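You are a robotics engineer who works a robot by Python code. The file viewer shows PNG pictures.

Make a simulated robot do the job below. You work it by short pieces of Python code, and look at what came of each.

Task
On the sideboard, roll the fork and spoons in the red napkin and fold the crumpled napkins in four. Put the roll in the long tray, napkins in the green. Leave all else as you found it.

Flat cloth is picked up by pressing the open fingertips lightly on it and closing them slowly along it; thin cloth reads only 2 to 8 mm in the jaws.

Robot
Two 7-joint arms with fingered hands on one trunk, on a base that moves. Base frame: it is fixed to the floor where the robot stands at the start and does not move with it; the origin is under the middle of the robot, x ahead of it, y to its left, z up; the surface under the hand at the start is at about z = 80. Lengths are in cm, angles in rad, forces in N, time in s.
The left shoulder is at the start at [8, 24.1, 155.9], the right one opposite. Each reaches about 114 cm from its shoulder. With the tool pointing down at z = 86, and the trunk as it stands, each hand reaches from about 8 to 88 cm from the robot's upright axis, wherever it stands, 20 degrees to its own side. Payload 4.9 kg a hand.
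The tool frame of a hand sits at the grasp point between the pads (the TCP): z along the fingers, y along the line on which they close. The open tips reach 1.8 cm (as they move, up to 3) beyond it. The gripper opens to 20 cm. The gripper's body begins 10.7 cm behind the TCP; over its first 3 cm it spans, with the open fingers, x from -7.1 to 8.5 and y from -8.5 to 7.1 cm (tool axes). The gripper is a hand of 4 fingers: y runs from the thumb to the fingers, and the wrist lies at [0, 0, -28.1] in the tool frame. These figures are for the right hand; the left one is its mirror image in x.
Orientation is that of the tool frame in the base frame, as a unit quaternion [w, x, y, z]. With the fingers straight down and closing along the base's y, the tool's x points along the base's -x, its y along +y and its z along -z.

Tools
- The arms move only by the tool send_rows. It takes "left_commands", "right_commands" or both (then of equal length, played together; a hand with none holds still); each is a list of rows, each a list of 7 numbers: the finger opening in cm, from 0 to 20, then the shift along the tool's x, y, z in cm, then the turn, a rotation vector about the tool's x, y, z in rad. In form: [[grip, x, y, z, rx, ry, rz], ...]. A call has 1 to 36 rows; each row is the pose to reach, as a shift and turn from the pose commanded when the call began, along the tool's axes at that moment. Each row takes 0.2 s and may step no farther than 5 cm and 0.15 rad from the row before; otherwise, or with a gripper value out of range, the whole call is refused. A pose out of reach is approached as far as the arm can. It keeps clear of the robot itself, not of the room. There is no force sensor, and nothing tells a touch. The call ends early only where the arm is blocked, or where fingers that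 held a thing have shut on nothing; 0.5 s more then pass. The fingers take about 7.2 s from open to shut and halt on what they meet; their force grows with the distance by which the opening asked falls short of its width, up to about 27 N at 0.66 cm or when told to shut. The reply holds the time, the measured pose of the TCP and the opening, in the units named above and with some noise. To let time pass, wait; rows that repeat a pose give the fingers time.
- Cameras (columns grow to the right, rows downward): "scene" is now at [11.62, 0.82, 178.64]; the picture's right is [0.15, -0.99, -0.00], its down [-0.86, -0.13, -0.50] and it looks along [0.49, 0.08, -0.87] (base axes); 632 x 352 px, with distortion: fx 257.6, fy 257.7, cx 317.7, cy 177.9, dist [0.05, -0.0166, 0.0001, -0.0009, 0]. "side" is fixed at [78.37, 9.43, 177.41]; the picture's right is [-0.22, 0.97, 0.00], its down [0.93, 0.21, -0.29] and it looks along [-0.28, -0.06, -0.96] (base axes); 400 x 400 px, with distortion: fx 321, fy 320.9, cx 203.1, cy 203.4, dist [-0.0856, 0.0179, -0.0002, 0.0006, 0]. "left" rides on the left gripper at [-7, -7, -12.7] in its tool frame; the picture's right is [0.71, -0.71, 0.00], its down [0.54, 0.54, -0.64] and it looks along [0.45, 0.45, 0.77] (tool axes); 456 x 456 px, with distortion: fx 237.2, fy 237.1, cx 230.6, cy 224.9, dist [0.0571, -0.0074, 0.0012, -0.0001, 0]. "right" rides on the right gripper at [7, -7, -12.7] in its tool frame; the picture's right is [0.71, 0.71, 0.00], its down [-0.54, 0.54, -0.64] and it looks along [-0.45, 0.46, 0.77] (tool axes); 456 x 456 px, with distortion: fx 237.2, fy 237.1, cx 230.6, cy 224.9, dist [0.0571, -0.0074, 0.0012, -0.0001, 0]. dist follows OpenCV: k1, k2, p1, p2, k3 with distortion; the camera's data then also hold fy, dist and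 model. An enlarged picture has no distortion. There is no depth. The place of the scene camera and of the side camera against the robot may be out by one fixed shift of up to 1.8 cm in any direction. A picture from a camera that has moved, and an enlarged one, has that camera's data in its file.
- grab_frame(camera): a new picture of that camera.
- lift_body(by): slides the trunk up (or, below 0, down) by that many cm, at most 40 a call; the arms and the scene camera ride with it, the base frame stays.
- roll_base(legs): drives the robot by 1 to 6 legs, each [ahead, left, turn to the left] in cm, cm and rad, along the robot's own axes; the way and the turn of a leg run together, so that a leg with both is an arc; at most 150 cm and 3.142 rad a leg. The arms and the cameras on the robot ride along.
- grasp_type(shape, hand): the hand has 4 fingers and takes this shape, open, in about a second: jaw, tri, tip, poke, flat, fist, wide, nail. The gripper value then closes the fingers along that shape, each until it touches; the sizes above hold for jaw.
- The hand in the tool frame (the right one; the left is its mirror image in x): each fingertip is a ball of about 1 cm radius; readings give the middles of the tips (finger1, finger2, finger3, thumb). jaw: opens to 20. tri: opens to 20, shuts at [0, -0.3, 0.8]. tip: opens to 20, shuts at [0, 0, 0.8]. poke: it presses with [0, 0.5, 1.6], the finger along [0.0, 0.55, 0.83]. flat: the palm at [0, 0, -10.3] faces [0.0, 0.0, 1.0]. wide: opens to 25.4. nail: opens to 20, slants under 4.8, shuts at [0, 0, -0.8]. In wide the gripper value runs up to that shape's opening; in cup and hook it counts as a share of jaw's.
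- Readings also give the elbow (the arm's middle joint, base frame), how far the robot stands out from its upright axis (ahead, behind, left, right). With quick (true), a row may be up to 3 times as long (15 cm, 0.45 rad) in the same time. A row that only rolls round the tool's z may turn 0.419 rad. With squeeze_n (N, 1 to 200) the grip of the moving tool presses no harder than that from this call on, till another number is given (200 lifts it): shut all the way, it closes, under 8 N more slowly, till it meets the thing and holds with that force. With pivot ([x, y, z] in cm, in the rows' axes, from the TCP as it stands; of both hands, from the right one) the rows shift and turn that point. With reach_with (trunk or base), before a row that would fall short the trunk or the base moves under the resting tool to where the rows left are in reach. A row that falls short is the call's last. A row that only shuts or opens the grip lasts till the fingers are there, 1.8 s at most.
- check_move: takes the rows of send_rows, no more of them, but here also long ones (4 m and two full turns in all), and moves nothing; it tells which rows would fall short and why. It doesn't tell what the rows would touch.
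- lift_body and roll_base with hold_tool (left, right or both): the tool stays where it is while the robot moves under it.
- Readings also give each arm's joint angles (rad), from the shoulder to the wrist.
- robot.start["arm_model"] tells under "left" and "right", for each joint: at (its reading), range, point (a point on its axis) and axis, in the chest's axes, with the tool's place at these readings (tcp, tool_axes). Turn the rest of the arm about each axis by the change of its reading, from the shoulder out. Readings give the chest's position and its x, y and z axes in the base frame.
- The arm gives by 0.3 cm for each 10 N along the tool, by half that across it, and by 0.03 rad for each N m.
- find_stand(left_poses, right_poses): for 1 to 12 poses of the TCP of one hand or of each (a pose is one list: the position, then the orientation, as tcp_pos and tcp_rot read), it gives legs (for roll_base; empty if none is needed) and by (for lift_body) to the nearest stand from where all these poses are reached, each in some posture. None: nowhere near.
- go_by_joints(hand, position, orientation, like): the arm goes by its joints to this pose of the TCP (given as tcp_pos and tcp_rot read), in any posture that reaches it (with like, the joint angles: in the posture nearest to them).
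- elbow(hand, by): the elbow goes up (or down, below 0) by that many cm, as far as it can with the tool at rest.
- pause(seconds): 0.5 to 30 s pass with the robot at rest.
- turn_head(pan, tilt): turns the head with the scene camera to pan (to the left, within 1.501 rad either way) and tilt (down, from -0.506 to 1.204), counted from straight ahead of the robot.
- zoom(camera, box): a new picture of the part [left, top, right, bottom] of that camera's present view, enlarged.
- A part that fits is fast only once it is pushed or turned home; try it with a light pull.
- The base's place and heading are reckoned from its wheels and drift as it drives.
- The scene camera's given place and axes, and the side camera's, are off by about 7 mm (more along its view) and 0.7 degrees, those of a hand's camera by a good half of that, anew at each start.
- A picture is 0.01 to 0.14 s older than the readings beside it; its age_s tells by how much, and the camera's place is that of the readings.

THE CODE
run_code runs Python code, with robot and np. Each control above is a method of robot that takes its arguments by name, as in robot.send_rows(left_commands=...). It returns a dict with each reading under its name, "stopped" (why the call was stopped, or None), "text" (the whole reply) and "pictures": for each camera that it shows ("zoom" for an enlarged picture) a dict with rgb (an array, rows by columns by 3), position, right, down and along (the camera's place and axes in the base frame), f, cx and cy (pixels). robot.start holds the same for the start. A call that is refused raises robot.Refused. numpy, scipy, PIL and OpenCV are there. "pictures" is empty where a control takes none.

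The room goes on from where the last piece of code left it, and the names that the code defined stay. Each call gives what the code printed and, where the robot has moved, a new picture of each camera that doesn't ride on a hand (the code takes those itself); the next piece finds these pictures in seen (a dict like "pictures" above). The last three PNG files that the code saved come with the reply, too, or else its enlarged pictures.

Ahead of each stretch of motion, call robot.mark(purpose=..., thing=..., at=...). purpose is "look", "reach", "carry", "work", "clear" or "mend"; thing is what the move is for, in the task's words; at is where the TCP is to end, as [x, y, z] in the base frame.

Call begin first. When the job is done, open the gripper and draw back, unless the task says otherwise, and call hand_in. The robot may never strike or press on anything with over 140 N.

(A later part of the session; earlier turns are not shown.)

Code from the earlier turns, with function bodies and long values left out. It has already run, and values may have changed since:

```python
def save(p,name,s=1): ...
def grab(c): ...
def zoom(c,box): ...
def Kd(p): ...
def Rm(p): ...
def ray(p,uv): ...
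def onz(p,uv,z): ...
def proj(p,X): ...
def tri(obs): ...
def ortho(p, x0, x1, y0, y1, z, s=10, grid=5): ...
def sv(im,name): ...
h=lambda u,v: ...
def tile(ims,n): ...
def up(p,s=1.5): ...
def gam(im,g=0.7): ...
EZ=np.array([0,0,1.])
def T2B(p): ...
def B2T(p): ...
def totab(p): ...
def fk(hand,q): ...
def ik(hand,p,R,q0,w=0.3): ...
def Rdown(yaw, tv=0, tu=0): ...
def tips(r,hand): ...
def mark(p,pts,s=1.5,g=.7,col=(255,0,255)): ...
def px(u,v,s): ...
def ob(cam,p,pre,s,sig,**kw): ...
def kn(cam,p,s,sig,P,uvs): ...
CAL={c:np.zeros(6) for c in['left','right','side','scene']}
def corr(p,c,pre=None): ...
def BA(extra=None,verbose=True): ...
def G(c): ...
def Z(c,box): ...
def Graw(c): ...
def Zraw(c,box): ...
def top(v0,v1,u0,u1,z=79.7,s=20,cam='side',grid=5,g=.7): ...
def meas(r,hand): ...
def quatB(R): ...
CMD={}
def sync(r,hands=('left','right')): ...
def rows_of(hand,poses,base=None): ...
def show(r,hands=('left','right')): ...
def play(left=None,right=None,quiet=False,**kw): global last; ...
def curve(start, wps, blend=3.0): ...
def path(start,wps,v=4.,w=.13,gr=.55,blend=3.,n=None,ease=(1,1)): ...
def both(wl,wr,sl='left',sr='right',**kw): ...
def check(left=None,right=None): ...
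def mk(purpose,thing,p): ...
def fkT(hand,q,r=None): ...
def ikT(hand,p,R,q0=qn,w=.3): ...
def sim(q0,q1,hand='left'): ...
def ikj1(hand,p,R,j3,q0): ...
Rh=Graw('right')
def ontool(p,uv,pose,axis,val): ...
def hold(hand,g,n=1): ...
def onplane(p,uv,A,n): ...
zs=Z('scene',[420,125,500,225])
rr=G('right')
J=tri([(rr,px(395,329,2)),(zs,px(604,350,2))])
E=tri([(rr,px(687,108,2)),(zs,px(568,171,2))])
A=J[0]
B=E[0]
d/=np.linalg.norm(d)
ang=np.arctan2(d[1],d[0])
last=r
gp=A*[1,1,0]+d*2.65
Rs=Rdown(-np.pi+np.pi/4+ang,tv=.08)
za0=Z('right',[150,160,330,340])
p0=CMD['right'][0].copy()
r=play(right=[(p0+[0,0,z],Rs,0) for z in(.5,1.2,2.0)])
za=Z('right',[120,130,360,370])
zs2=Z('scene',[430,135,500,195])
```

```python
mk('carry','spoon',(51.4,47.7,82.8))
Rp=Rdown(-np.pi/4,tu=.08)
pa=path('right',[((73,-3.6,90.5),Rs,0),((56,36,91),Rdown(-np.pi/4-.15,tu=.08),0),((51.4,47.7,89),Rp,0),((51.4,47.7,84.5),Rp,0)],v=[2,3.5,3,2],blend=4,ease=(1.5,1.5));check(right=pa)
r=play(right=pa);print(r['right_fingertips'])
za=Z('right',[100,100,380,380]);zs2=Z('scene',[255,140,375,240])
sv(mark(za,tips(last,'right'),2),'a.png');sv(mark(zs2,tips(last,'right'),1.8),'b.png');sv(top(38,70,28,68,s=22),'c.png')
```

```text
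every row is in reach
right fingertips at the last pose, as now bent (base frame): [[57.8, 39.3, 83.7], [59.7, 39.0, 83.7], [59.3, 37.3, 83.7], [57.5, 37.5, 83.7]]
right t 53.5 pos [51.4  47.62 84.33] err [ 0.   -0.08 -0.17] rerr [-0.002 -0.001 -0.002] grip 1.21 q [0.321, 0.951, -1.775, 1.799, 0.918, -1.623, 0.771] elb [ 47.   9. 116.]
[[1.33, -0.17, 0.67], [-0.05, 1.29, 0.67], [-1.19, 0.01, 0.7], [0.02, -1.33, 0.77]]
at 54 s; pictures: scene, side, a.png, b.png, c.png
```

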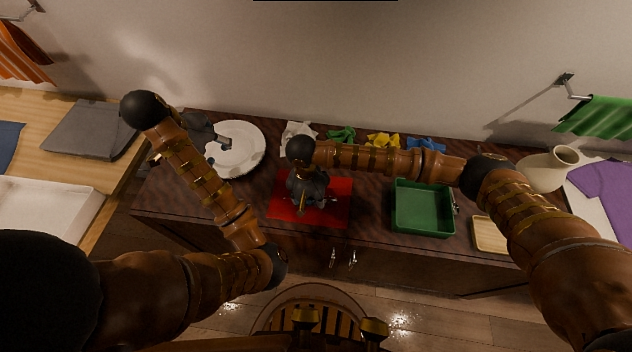

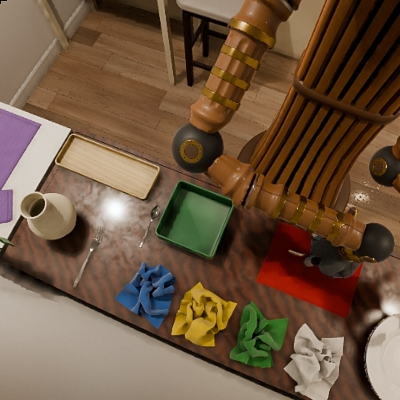

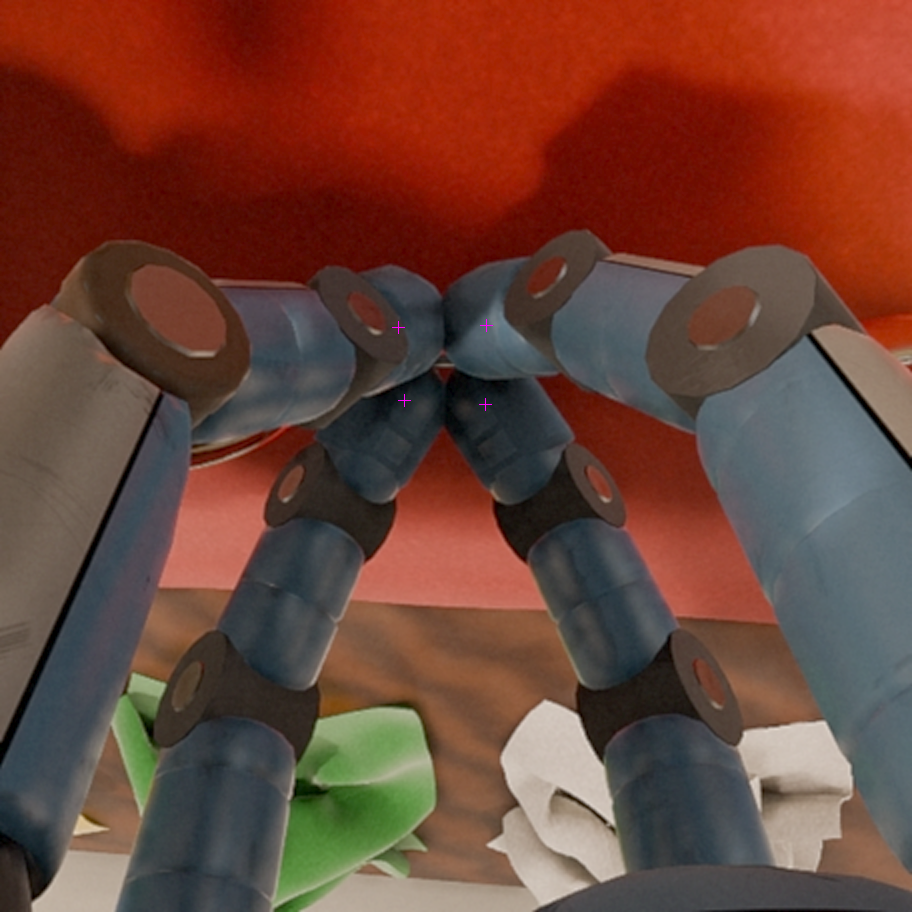

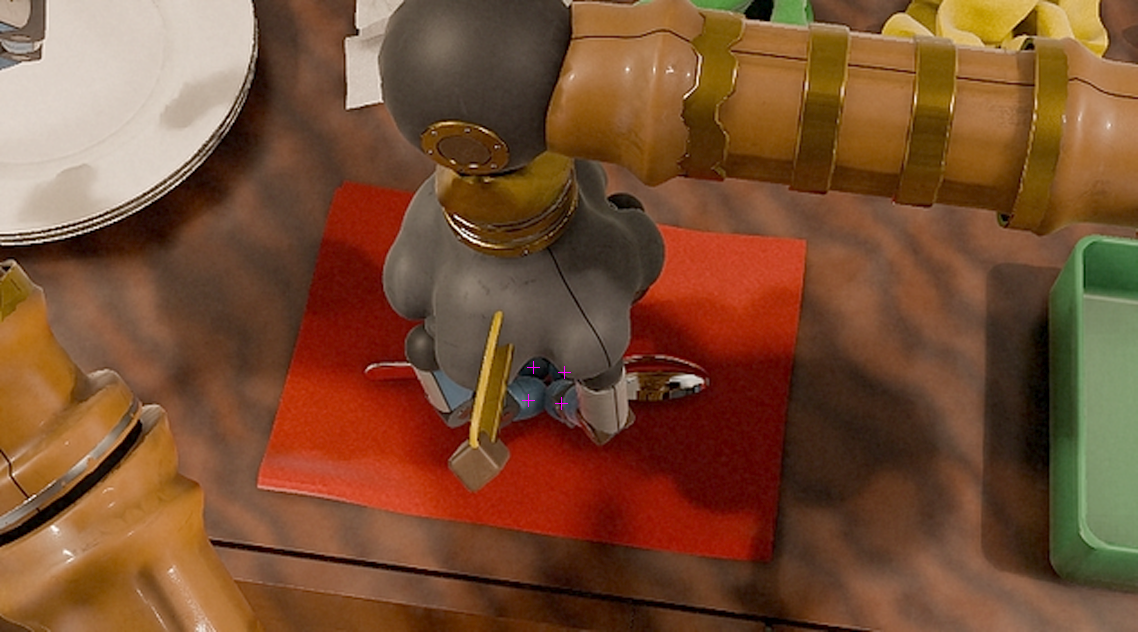

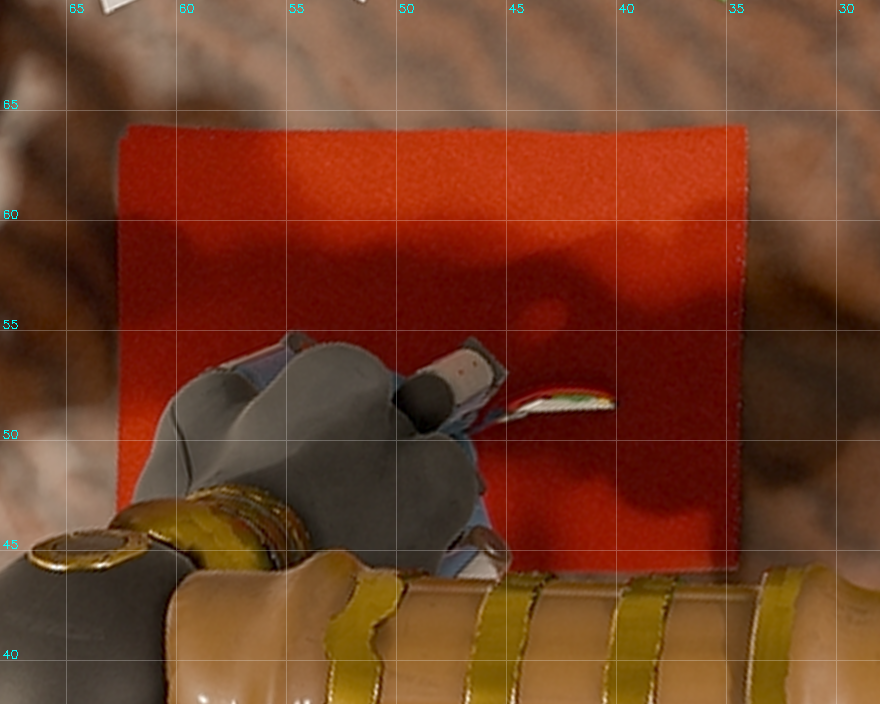

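```python
Rp2=Rdown(-np.pi/4,tu=.08,tv=.3)
r=play(right=path('right',[((50.5,47.7,82.6),Rp2,0)],v=.8,w=.1))
mk('clear','spoon',(50.5,47.7,88))
r=play(right=hold('right',3.4),quiet=True)
# fork line
Rf=Rdown(-np.pi*3/4+0,tv=0)
Rf=Rdown(-np.pi/4+.0)   # hand yaw kept: the fork is turned the other way when it is carried
r=play(right=path('right',[((51,47.5,87.5),Rdown(-np.pi/4,tv=.15),3.6)],v=2,ease=(1,0)),quiet=True)
mk('reach','fork',(78,-15.2,82.5))
r=play(right=path('right',[((54,42,92),Rf,3.6),((75,-6,92),Rf,3.6),((78,-14.2,89),Rf,3.6)],v=4,blend=6,ease=(0,1.5)))
sv(top(38,70,28,68,s=22),'c.png')
zs2=Z('scene',[440,120,540,210]);sv(mark(zs2,tips(last,'right'),1.8),'b.png')
rr=G('right');sv(mark(rr,tips(last,'right'),2),'a.png')
```

```text
right t 55.0 pos [50.48 47.66 82.57] err [-0.02 -0.04 -0.03] rerr [-0.001 -0.004  0.002] grip 1.21 q [0.283, 0.908, -1.669, 1.581, 1.171, -1.641, 0.569] elb [ 46.  10. 115.]
right t 62.8 pos [ 78.   -14.21  89.06] err [ 0.   -0.01  0.06] rerr [-0.001 -0.004  0.003] grip 3.59 q [1.014, 1.234, -1.67, 1.148, 1.293, -1.342, -0.606] elb [ 37. -17. 128.]
at 63 s; pictures: scene, side, c.png, b.png, a.png
```

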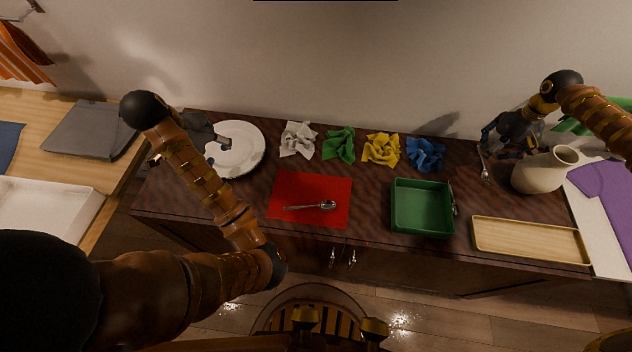

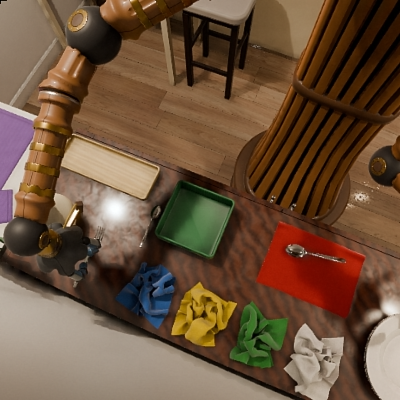

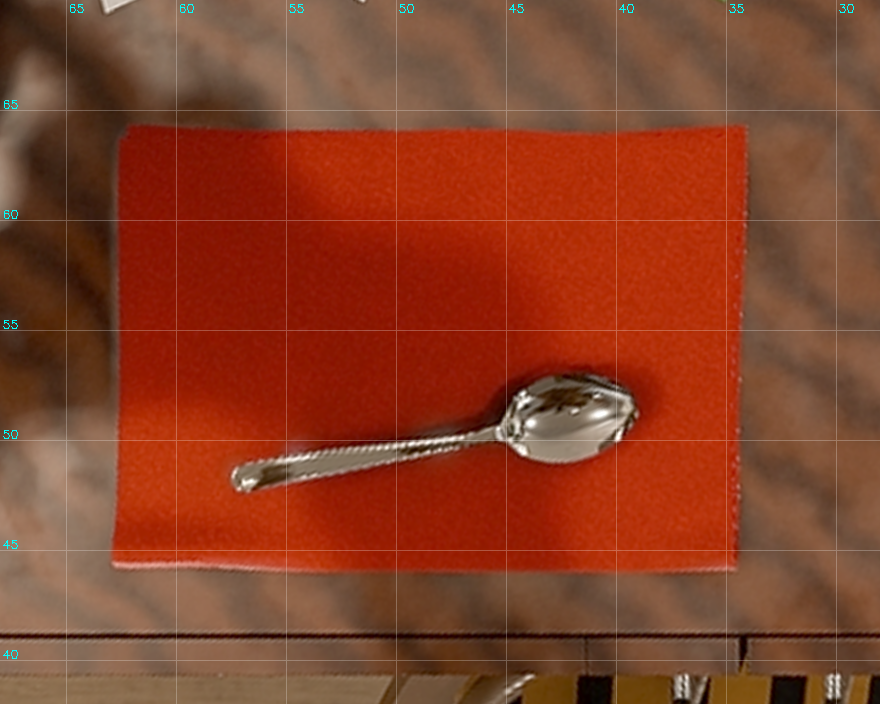

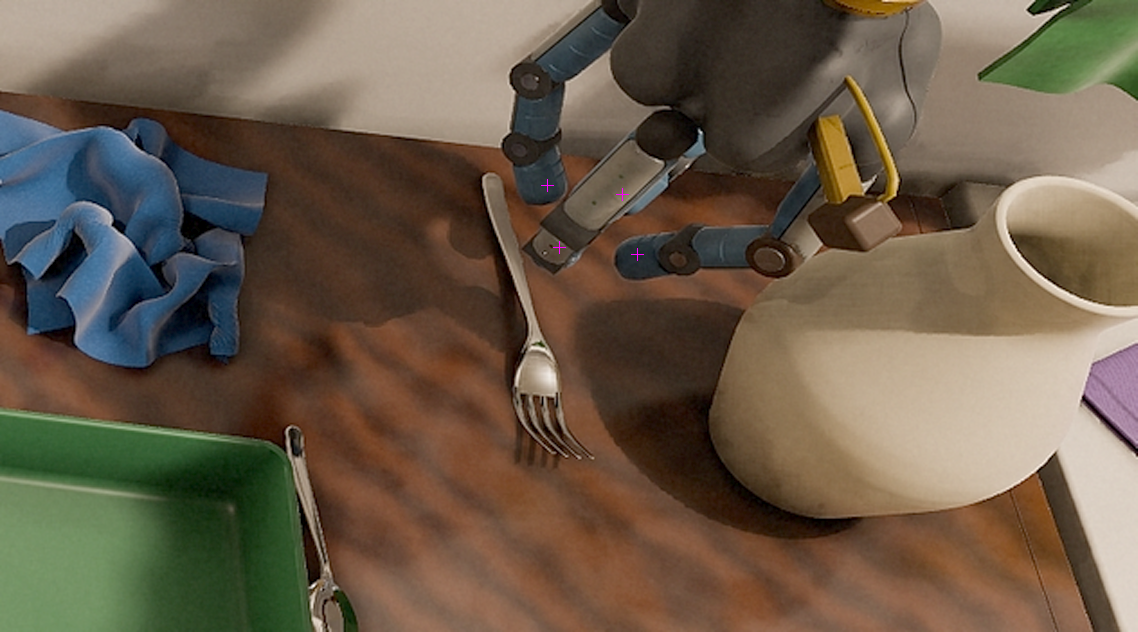

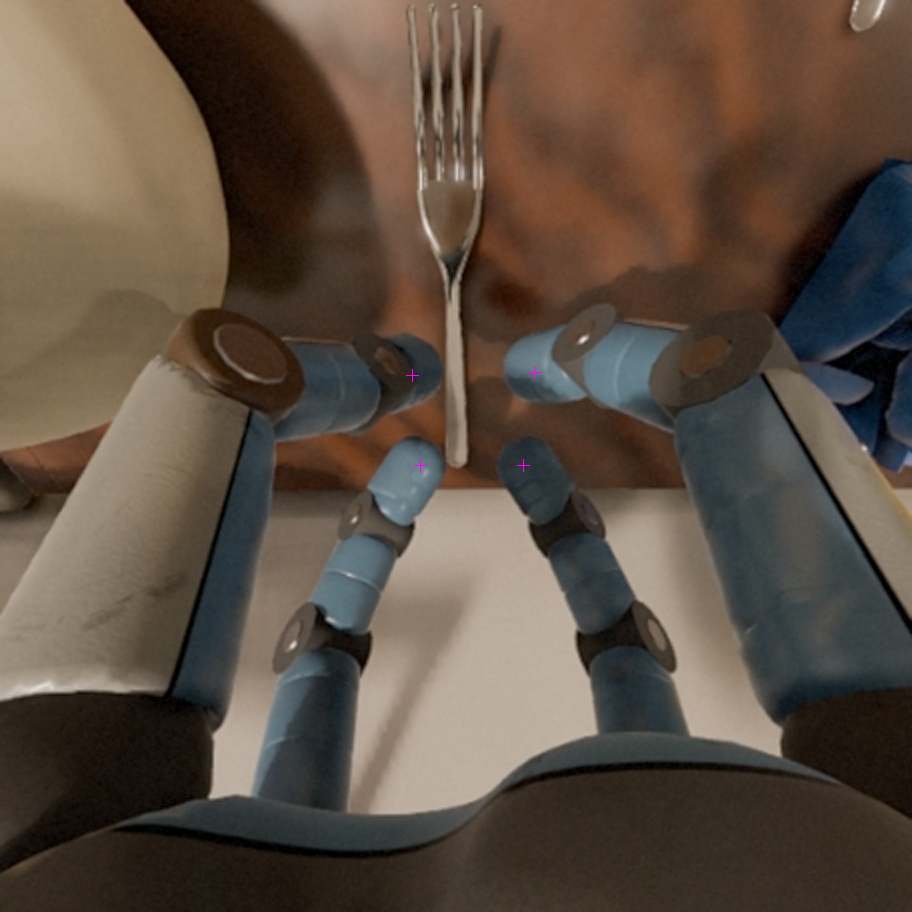

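```python
E=tri([(rr,px(457,468,2)),(zs2,px(490,173,1.8))]);N=tri([(rr,px(454,280,2)),(zs2,px(535,335,1.8))]);T=tri([(rr,px(478,5,2)),(zs2,px(558,456,1.8))]);print(E,N,T)
A=N[0];B=E[0];d=(B-A)*[1,1,0];d/=np.linalg.norm(d);ang=np.arctan2(d[1],d[0]);print(ang);nrm=np.cross(EZ,d)
for uv in [(537,375),(537,350),(533,325),(525,295),(516,265),(505,230),(496,200)]: print(onplane(zs2,px(*uv,1.8),A,nrm).round(2))
for uv in [(565,378),(596,358),(625,335),(660,307),(700,275),(760,225)]: print('h',onplane(corr(Rh,CAL['right']),px(*uv,2),A,nrm).round(2))
```

```text
(array([ 87.23, -14.85,  80.23]), [0.11, 0.11]) (array([ 75.7 , -14.93,  81.02]), [0.11, 0.11]) (array([ 67.51, -14.13,  82.06]), [0.08, 0.08])
0.006938310169869882
[ 73.33 -14.95  80.55]
[ 74.66 -14.94  80.97]
[ 76.19 -14.93  81.07]
[ 78.23 -14.91  80.94]
[ 80.37 -14.9   80.72]
[ 82.96 -14.88  80.41]
[ 85.22 -14.86  80.18]
h [ 74.18 -14.94  81.08]
h [ 76.08 -14.93  81.23]
h [ 77.82 -14.92  81.03]
h [ 79.8  -14.9   80.78]
h [ 81.91 -14.89  80.51]
h [ 84.85 -14.87  80.  ]
at 63 s; pictures: none, as the robot has not moved
```

```python
print([onz(rr,px(229,265,2),z).round(1) for z in(82,84,86)])
Rf=Rdown(-np.pi/4+ang,tv=.04);gp=np.array([77.1,-14.92,0])
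r=play(right=path('right',[(gp+[0,0,85.5],Rf,3.4),(gp+[0,0,81.62],Rf,3.4)],v=[2,1.1],blend=1.5));print(r['right_fingertips'])
za0=Z('right',[150,160,330,340])
r=play(right=hold('right',0,1),squeeze_n=6);print(r['right_fingertips'])
za=Z('right',[150,160,330,340])
mk('carry','fork',(51.4,47.7,82.8))
p0=CMD['right'][0].copy()
r=play(right=[(p0+[0,0,z],Rf,0) for z in(.5,1.2,2.0,2.6)]);print(r['right_fingertips'])
zs2=Z('scene',[450,130,530,200]);rr=G('right')
sv(tile([mark(za0,tips(last,'right'),1.5),mark(za,tips(last,'right'),1.5)],2),'a.png');sv(mark(zs2,tips(last,'right'),1.8),'b.png');sv(mark(rr,tips(last,'right'),2),'c.png')
```

```text
[array([ 74.9, -23.7,  82. ]), array([ 74.2, -22.8,  84. ]), array([ 73.5, -21.8,  86. ])]
right t 64.8 pos [ 77.21 -14.99  81.96] err [ 0.11 -0.07  0.34] rerr [-0.002 -0.006  0.002] grip 3.35 q [0.948, 1.161, -1.691, 0.969, 1.285, -1.279, -0.7] elb [ 39. -14. 124.]
[[2.68, -0.01, 0.77], [0.15, 2.58, 0.72], [-2.46, -0.06, 0.85], [-0.04, -2.51, 0.78]]
right t 66.5 pos [ 77.21 -14.98  81.9 ] err [ 0.11 -0.06  0.28] rerr [-0.001 -0.004  0.002] grip 1.13 q [0.946, 1.159, -1.691, 0.967, 1.286, -1.281, -0.702] elb [ 39. -14. 124.]
[[1.5, 0.26, 0.73], [0.22, 1.49, 0.77], [-1.46, -0.1, 0.71], [-0.02, -1.25, 0.7]]
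right t 67.8 pos [ 77.13 -14.91  84.25] err [0.03 0.01 0.03] rerr [-0.    -0.     0.002] grip 1.09 q [0.972, 1.182, -1.679, 1.03, 1.283, -1.321, -0.674] elb [ 38. -15. 125.]
[[1.02, 0.0, 0.56], [0.02, 1.21, 0.58], [-1.2, -0.07, 0.59], [-0.02, -1.08, 0.72]]
at 68 s; pictures: scene, side, a.png, b.png, c.png
```

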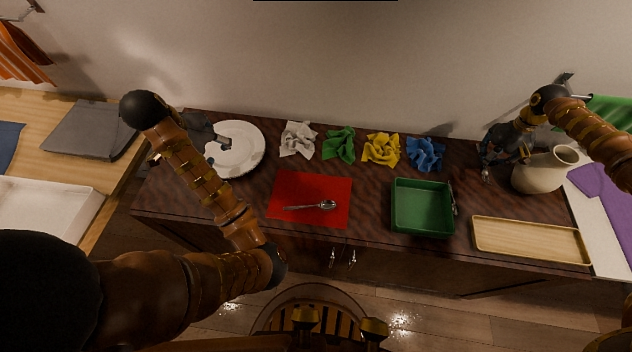

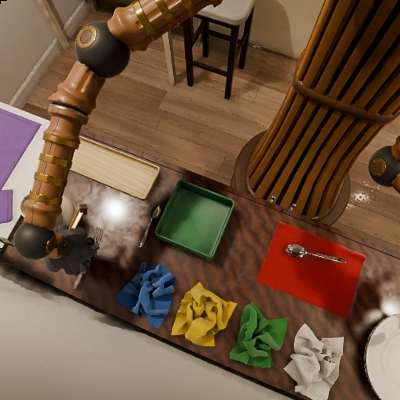

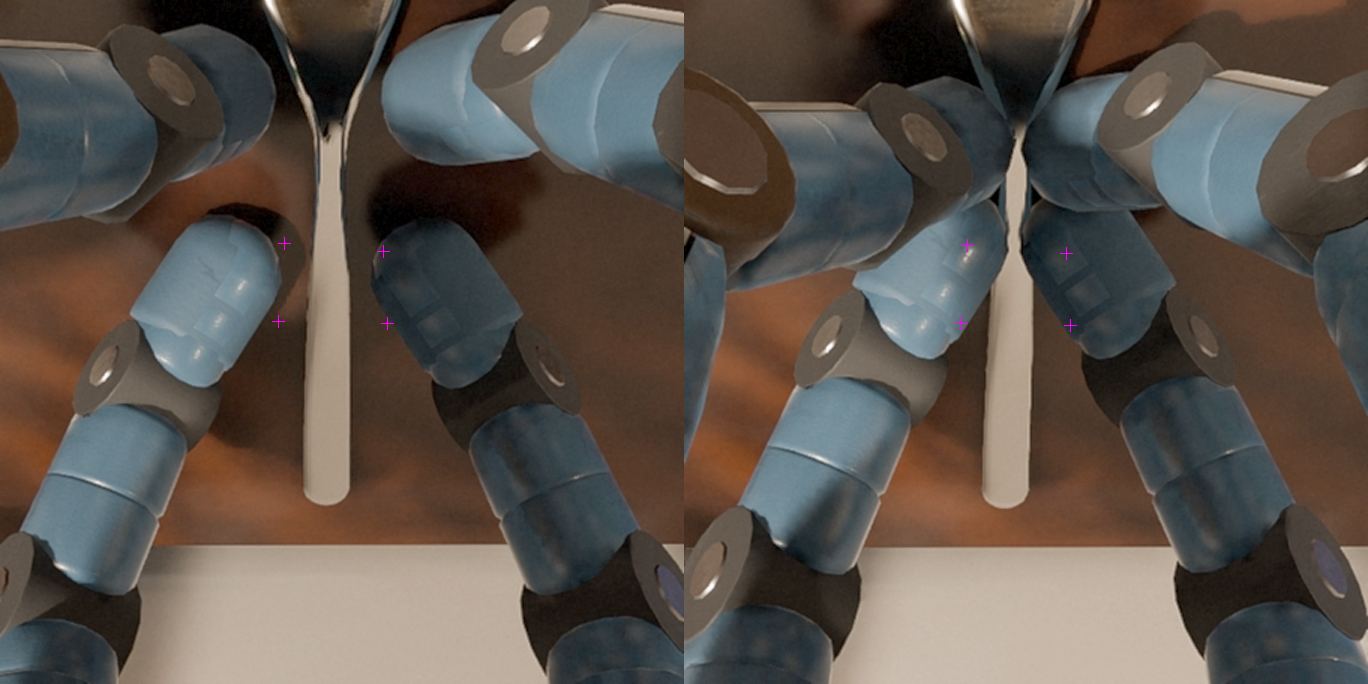

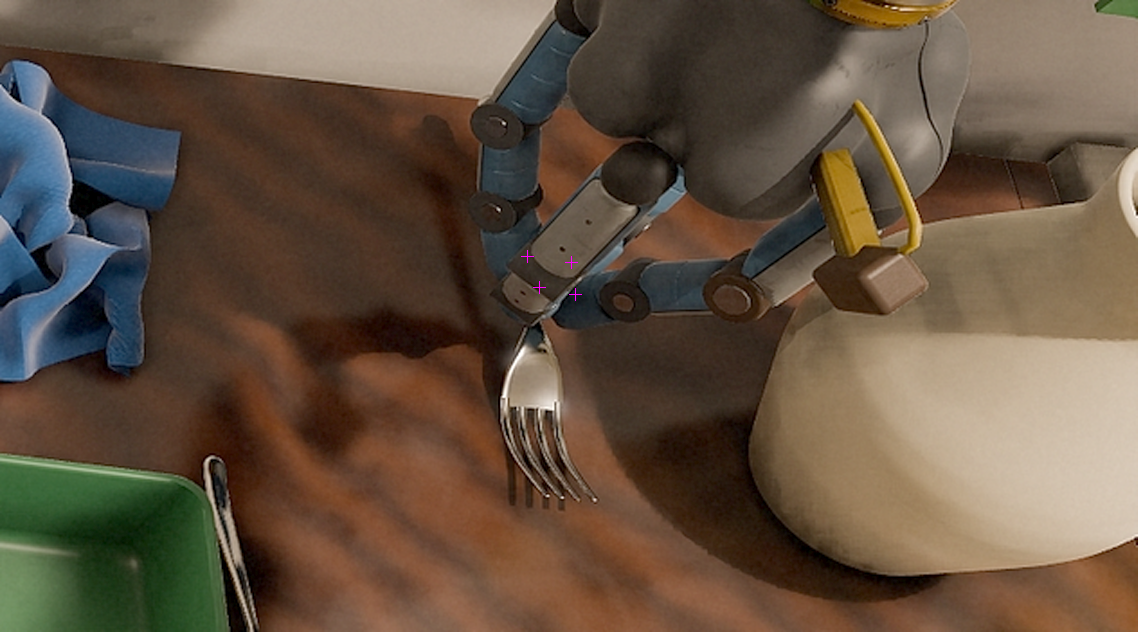

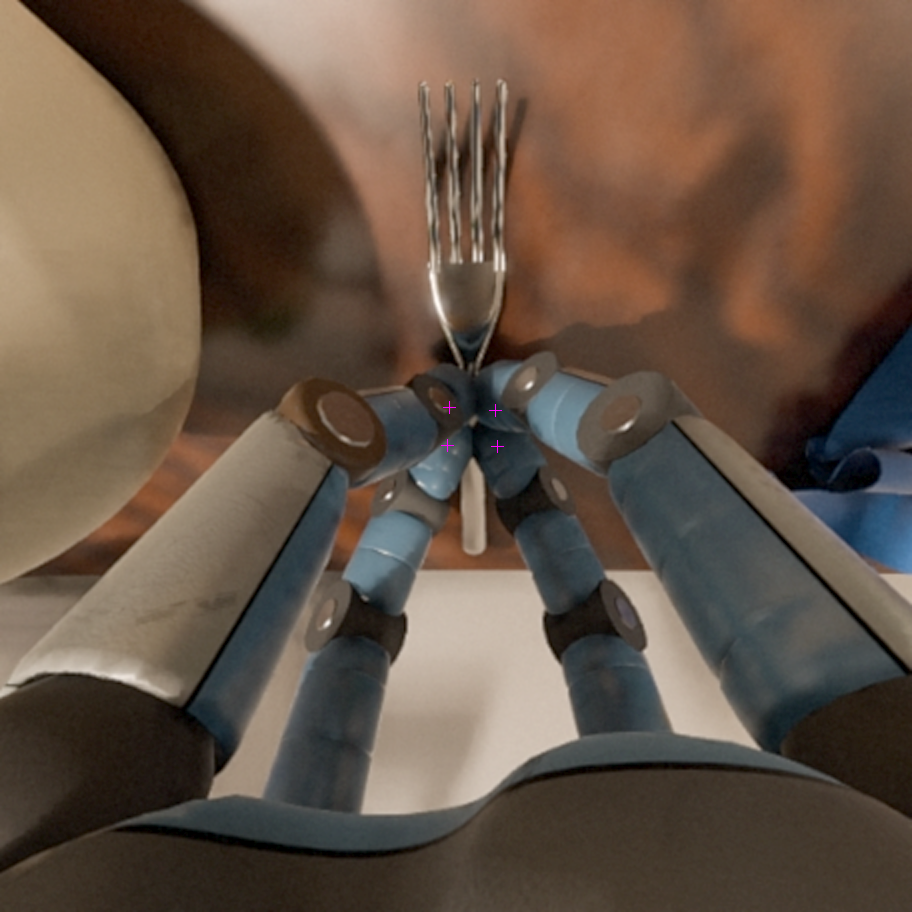

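```python
print('tine',tri([(rr,px(502,80,2)),(zs2,px(548,498,1.8))]),tri([(rr,px(424,82,2)),(zs2,px(597,502,1.8))]))
print('root',tri([(rr,px(467,264,2)),(zs2,px(531,406,1.8))]))
ps=meas(last,'right')
def onu(p,uv,u):
    o,v=ray(p,uv);return o+v*(u-o[1])/v[1]
zb=Z('side',[55,215,135,295]);sv(mark(zb,tips(last,'right'),2),'b.png')
print([onz(rr,px(474,555,2),z).round(2) for z in(80.3,82,84)])
za=Z('right',[190,160,290,290]);sv(mark(za,tips(last,'right'),2,.5),'a.png')
```

```text
tine (array([ 67.9 , -14.36,  81.26]), [0.13, 0.13]) (array([ 67.98, -16.34,  81.21]), [0.08, 0.08])
root (array([ 72.75, -15.11,  80.34]), [0.01, 0.01])
[array([ 87.79, -14.59,  80.3 ]), array([ 85.74, -14.66,  82.  ]), array([ 83.34, -14.76,  84.  ])]
at 68 s; pictures: b.png, a.png
```

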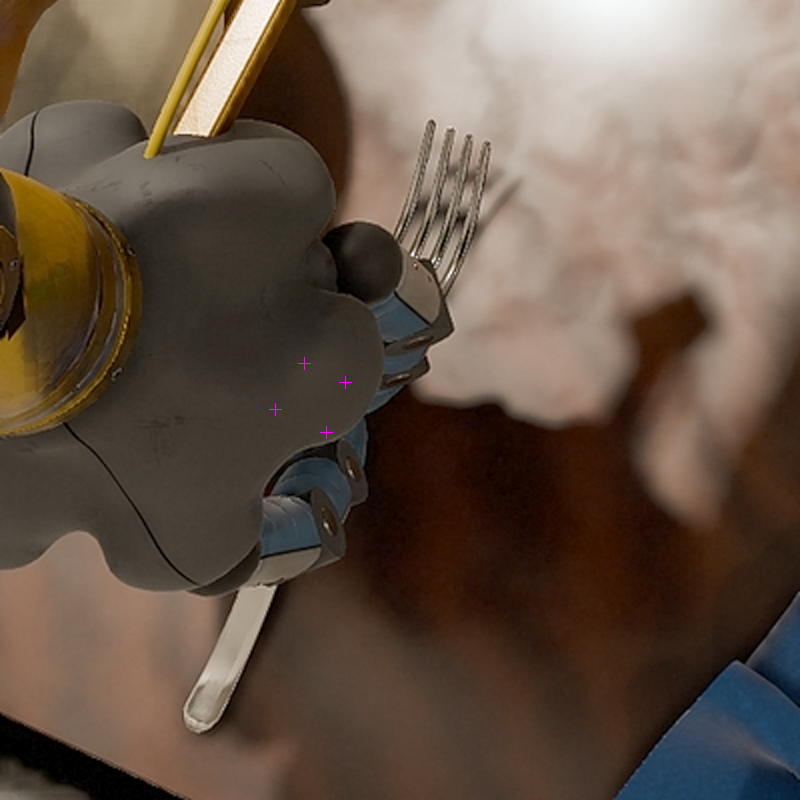

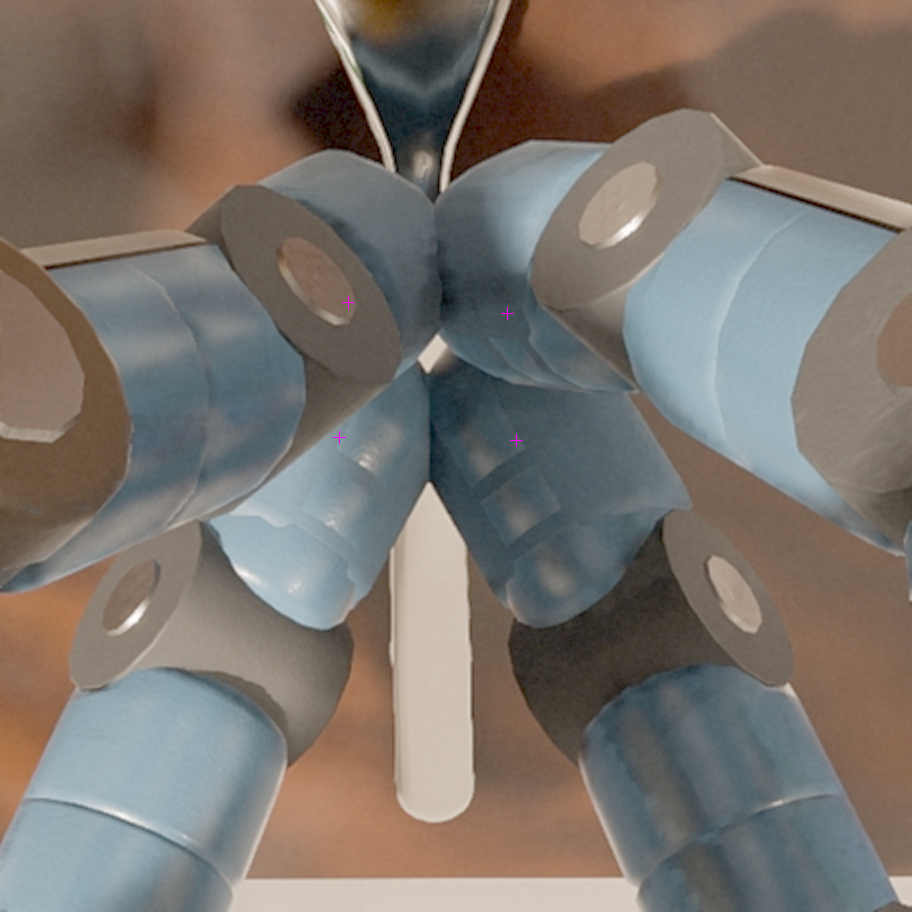

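```python
rr=G('right');zs2=Z('scene',[460,145,510,195]);za=Z('right',[170,20,300,200])
sv(gam(up(zs2,1.8)),'b.png');sv(gam(up(za,2)),'a.png')
print([onz(rr,px(474,555,2),z).round(2) for z in(80.25,)])
```

```text
[array([ 87.85, -14.58,  80.25])]
at 68 s; pictures: b.png, a.png
```

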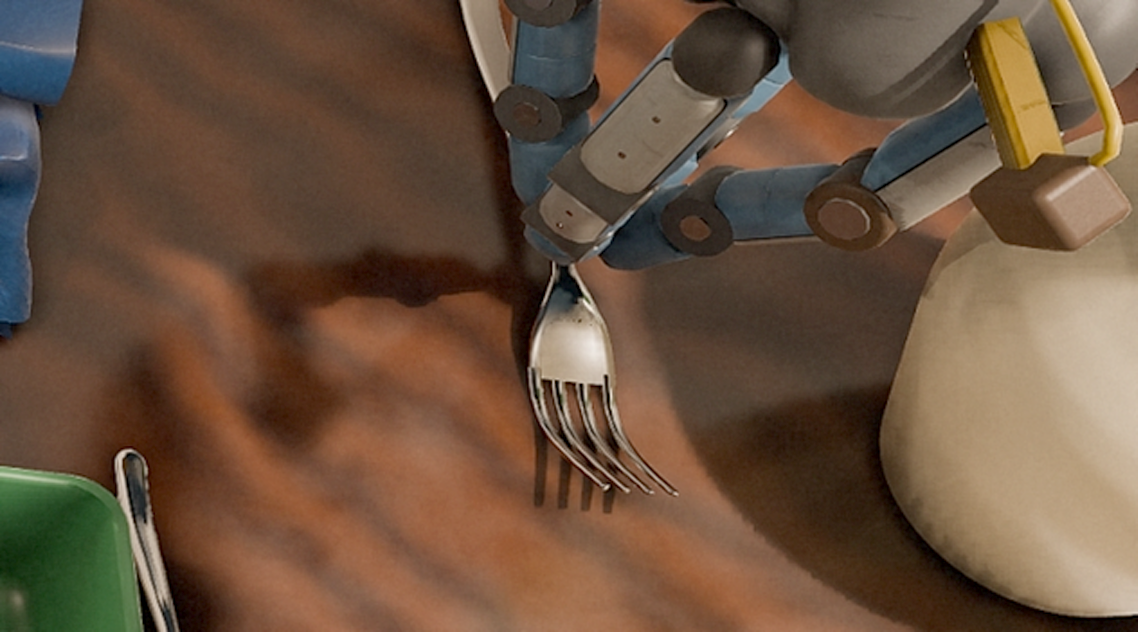

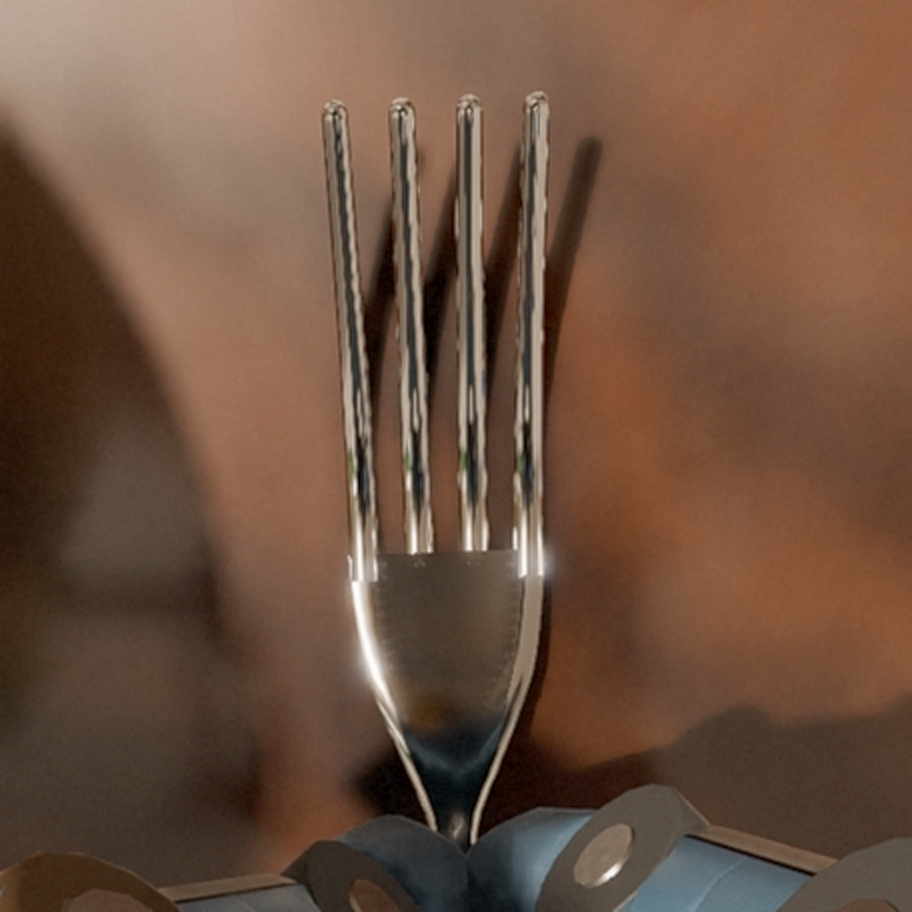

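```python
N=tri([(za,px(456,835,2)),(zs2,px(564,268,1.8))]);T=tri([(za,px(435,552,2)),(zs2,px(572,382,1.8))]);print(N,T)
E=onz(rr,px(474,555,2),80.25);d=(E-T[0])*[1,1,0];d/=np.linalg.norm(d);ang=np.arctan2(d[1],d[0]);print(ang)
gp=N[0]*[1,1,0]+d*1.25;print(gp)
Rf=Rdown(-np.pi/4+ang)
mk('mend','fork',gp+[0,0,81.8])
r=play(right=path('right',[(gp+[0,0,83.6],Rf,3.0),(gp+[0,0,81.8],Rf,3.0)],v=1,gr=.55,blend=.3));print(r['right_fingertips'])
za0=Z('right',[150,160,330,340])
r=play(right=hold('right',0,1),squeeze_n=2);print(r['right_fingertips'])
za=Z('right',[150,160,330,340])
sv(tile([mark(za0,tips(last,'right'),1.5),mark(za,tips(last,'right'),1.5)],2),'a.png')
```

```text
(array([ 76.28, -14.98,  81.08]), [0.09, 0.09]) (array([ 72.82, -15.25,  80.01]), [0.04, 0.04])
0.044230772298492066
[ 77.52877747 -14.92472956   0.        ]
right t 70.9 pos [ 77.57 -14.97  81.96] err [ 0.04 -0.04  0.16] rerr [-0.006 -0.005  0.001] grip 3.08 q [0.972, 1.159, -1.698, 1.012, 1.267, -1.248, -0.714] elb [ 38. -15. 124.]
[[2.45, 0.03, 0.74], [0.05, 2.47, 0.8], [-2.5, -0.01, 0.87], [-0.04, -2.44, 0.77]]
right t 72.5 pos [ 77.58 -14.94  82.03] err [ 0.05 -0.02  0.23] rerr [-0.005 -0.003  0.001] grip 0.86 q [0.972, 1.159, -1.698, 1.011, 1.269, -1.25, -0.716] elb [ 38. -15. 124.]
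[[1.63, 0.1, 0.89], [0.09, 1.64, 0.85], [-1.55, -0.11, 0.85], [0.01, -1.46, 0.83]]
at 73 s; pictures: scene, side, a.png
```

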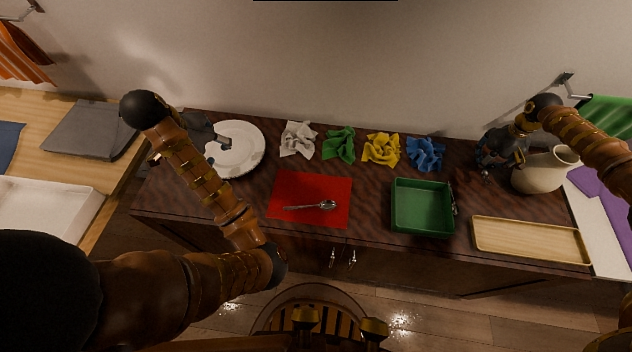

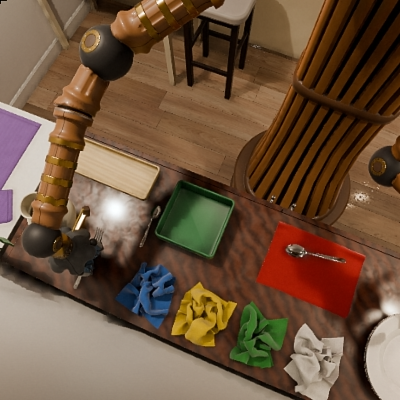

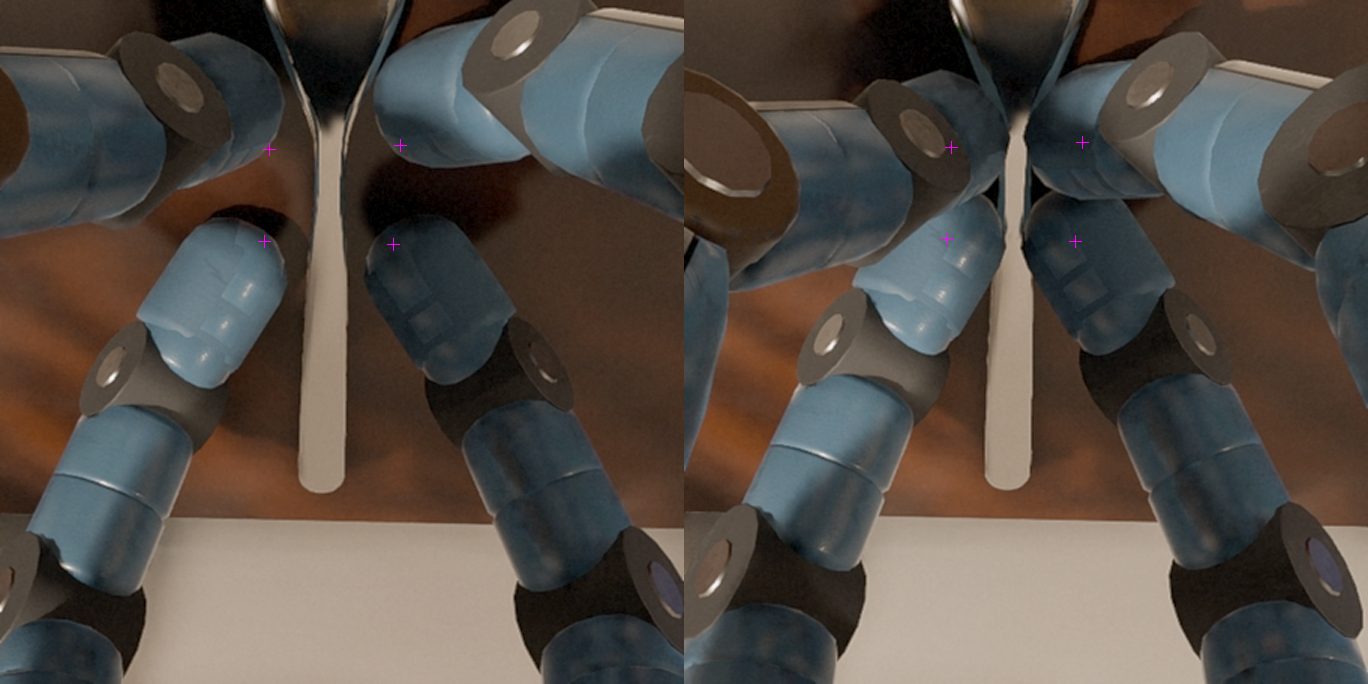

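```python
mk('carry','fork',(51.4,47.7,82.8))
p0=CMD['right'][0].copy()
r=play(right=[(p0+[0,0,z],Rf,0) for z in(.5,1.1,1.7)]);print(r['right_fingertips'])
za=Z('right',[150,160,330,340]);zs2=Z('scene',[455,135,515,195]);rr=G('right')
sv(tile([mark(za,tips(last,'right'),1.5),mark(rr,tips(last,'right'),1.5)],2),'a.png');sv(mark(zs2,tips(last,'right'),1.8),'b.png')
```

```text
right t 73.6 pos [ 77.55 -14.93  83.52] err [ 0.02 -0.01  0.02] rerr [-0.006 -0.005  0.003] grip 0.86 q [0.99, 1.173, -1.691, 1.052, 1.265, -1.272, -0.698] elb [ 38. -16. 125.]
[[1.59, 0.06, 0.82], [0.13, 1.33, 0.76], [-1.39, 0.09, 0.76], [0.01, -1.46, 0.83]]
at 74 s; pictures: scene, side, a.png, b.png
```

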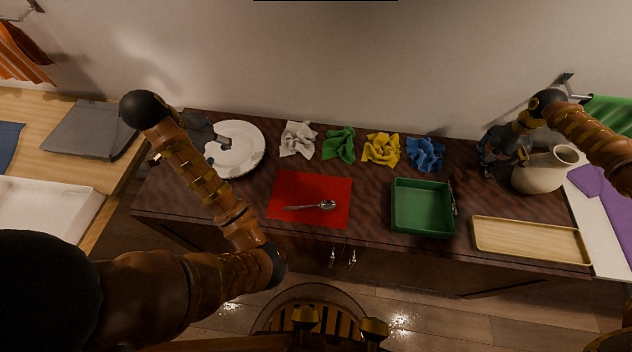

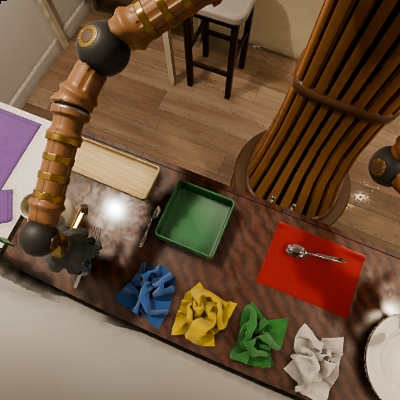

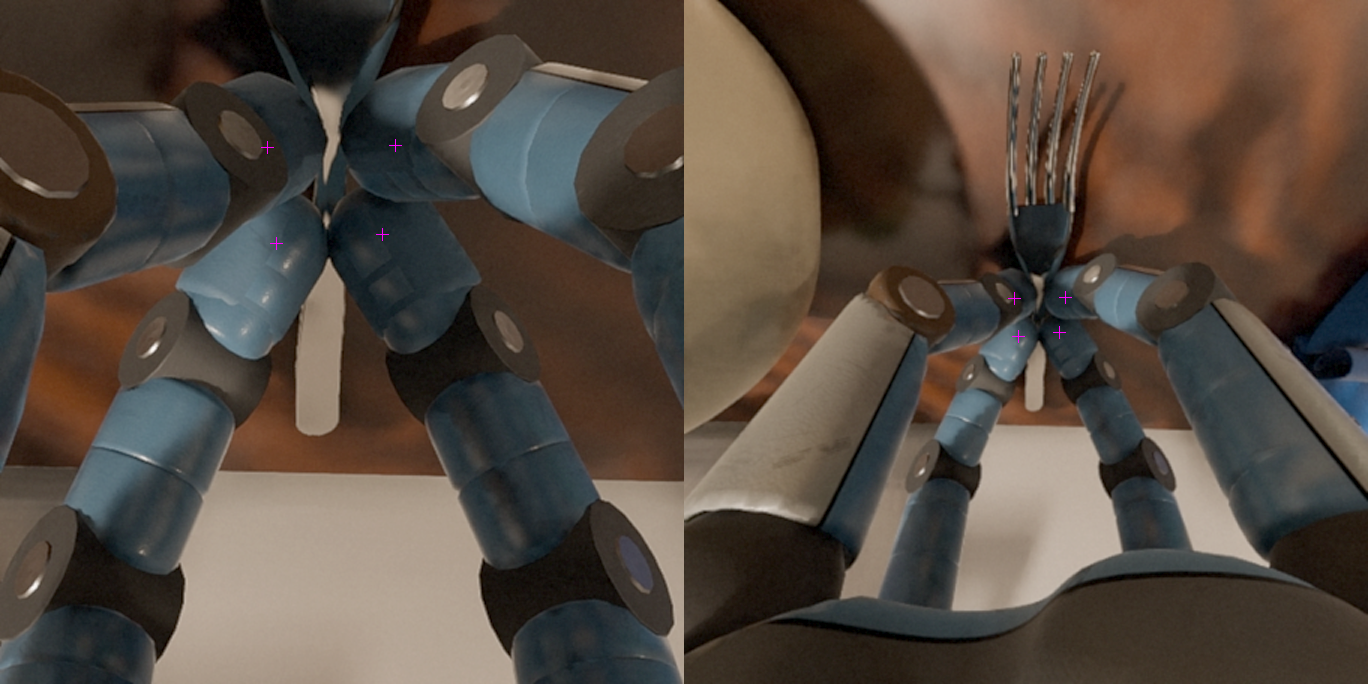

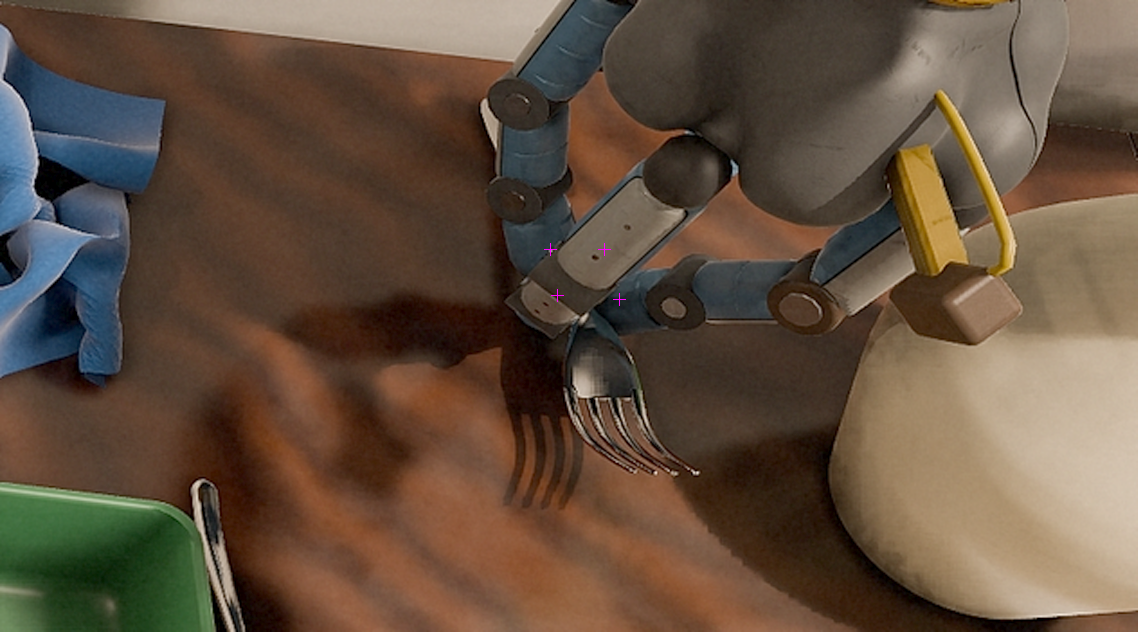

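```python
zt=Z('scene',[455,195,525,265]);zu=Z('side',[115,145,175,205])
sv(gam(up(zt,1.8)),'b.png');sv(gam(up(zu,2)),'a.png')
print(tri([(rr,px(1018-684,55,1.5)),(zs2,px(697,473,1.8))]),tri([(rr,px(1043-684,205,1.5)),(zs2,px(603,398,1.8))]))
```

```text
(array([ 68.28, -15.95,  84.71]), [0.0, 0.0]) (array([ 72.61, -15.01,  82.22]), [0.04, 0.04])
at 74 s; pictures: b.png, a.png
```

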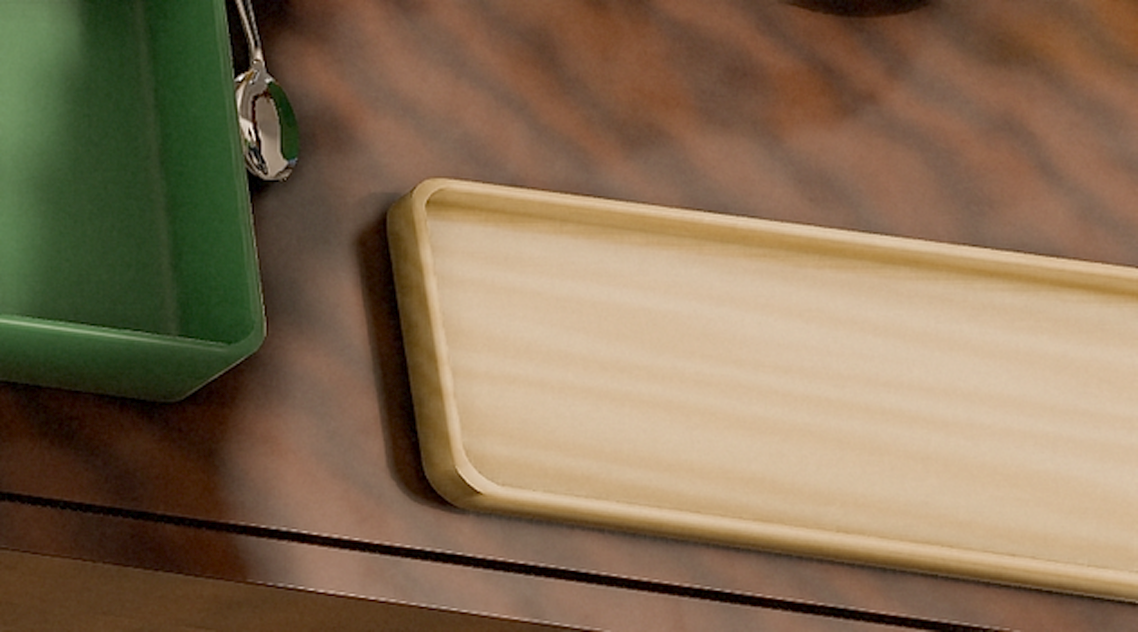

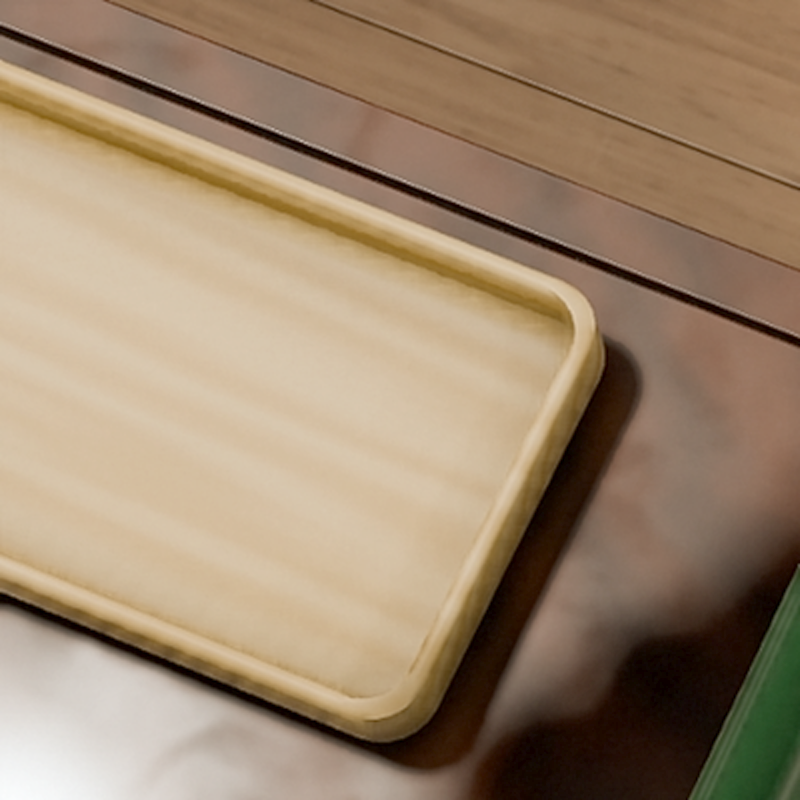

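```python
c1=tri([(zt,px(430,187,1.8)),(zu,px(392,706,2))]);c2=tri([(zt,px(476,483,1.8)),(zu,px(576,297,2))]);print(c1,c2)
rimz=(c1[0][2]+c2[0][2])/2;print(rimz,onz(zt,px(700,215,1.8),rimz),onz(zu,px(150,632,2),rimz))
mk('carry','fork',(59.7,-15.4,83.9))
r=play(right=path('right',[((75,-15.0,84.4),Rf,0),((59.7,-15.4,84.5),Rf,0)],v=2.5,blend=2));print(r['right_fingertips'])
za=Z('right',[150,160,330,340]);zs2=Z('scene',[465,165,545,245]);rr=G('right')
sv(tile([mark(za,tips(last,'right'),1.5),mark(rr,tips(last,'right'),1.5)],2),'a.png');sv(mark(zs2,tips(last,'right'),1.8),'b.png')
```

```text
(array([54.29, -6.87, 82.83]), [0.08, 0.08]) (array([43.27, -7.14, 82.66]), [0.15, 0.15])
82.745 [ 54.60991192 -16.72319384  82.745     ] [ 54.86068189 -12.88275578  82.745     ]
right t 76.1 pos [ 59.72 -15.41  84.47] err [ 0.02 -0.01 -0.03] rerr [-0.006 -0.005  0.001] grip 0.86 q [1.45, 1.182, -1.878, 1.655, 1.134, -1.316, -0.51] elb [ 21. -24. 125.]
[[1.59, 0.06, 0.82], [0.05, 1.32, 0.85], [-1.38, -0.02, 0.66], [0.01, -1.46, 0.83]]
at 76 s; pictures: scene, side, a.png, b.png
```

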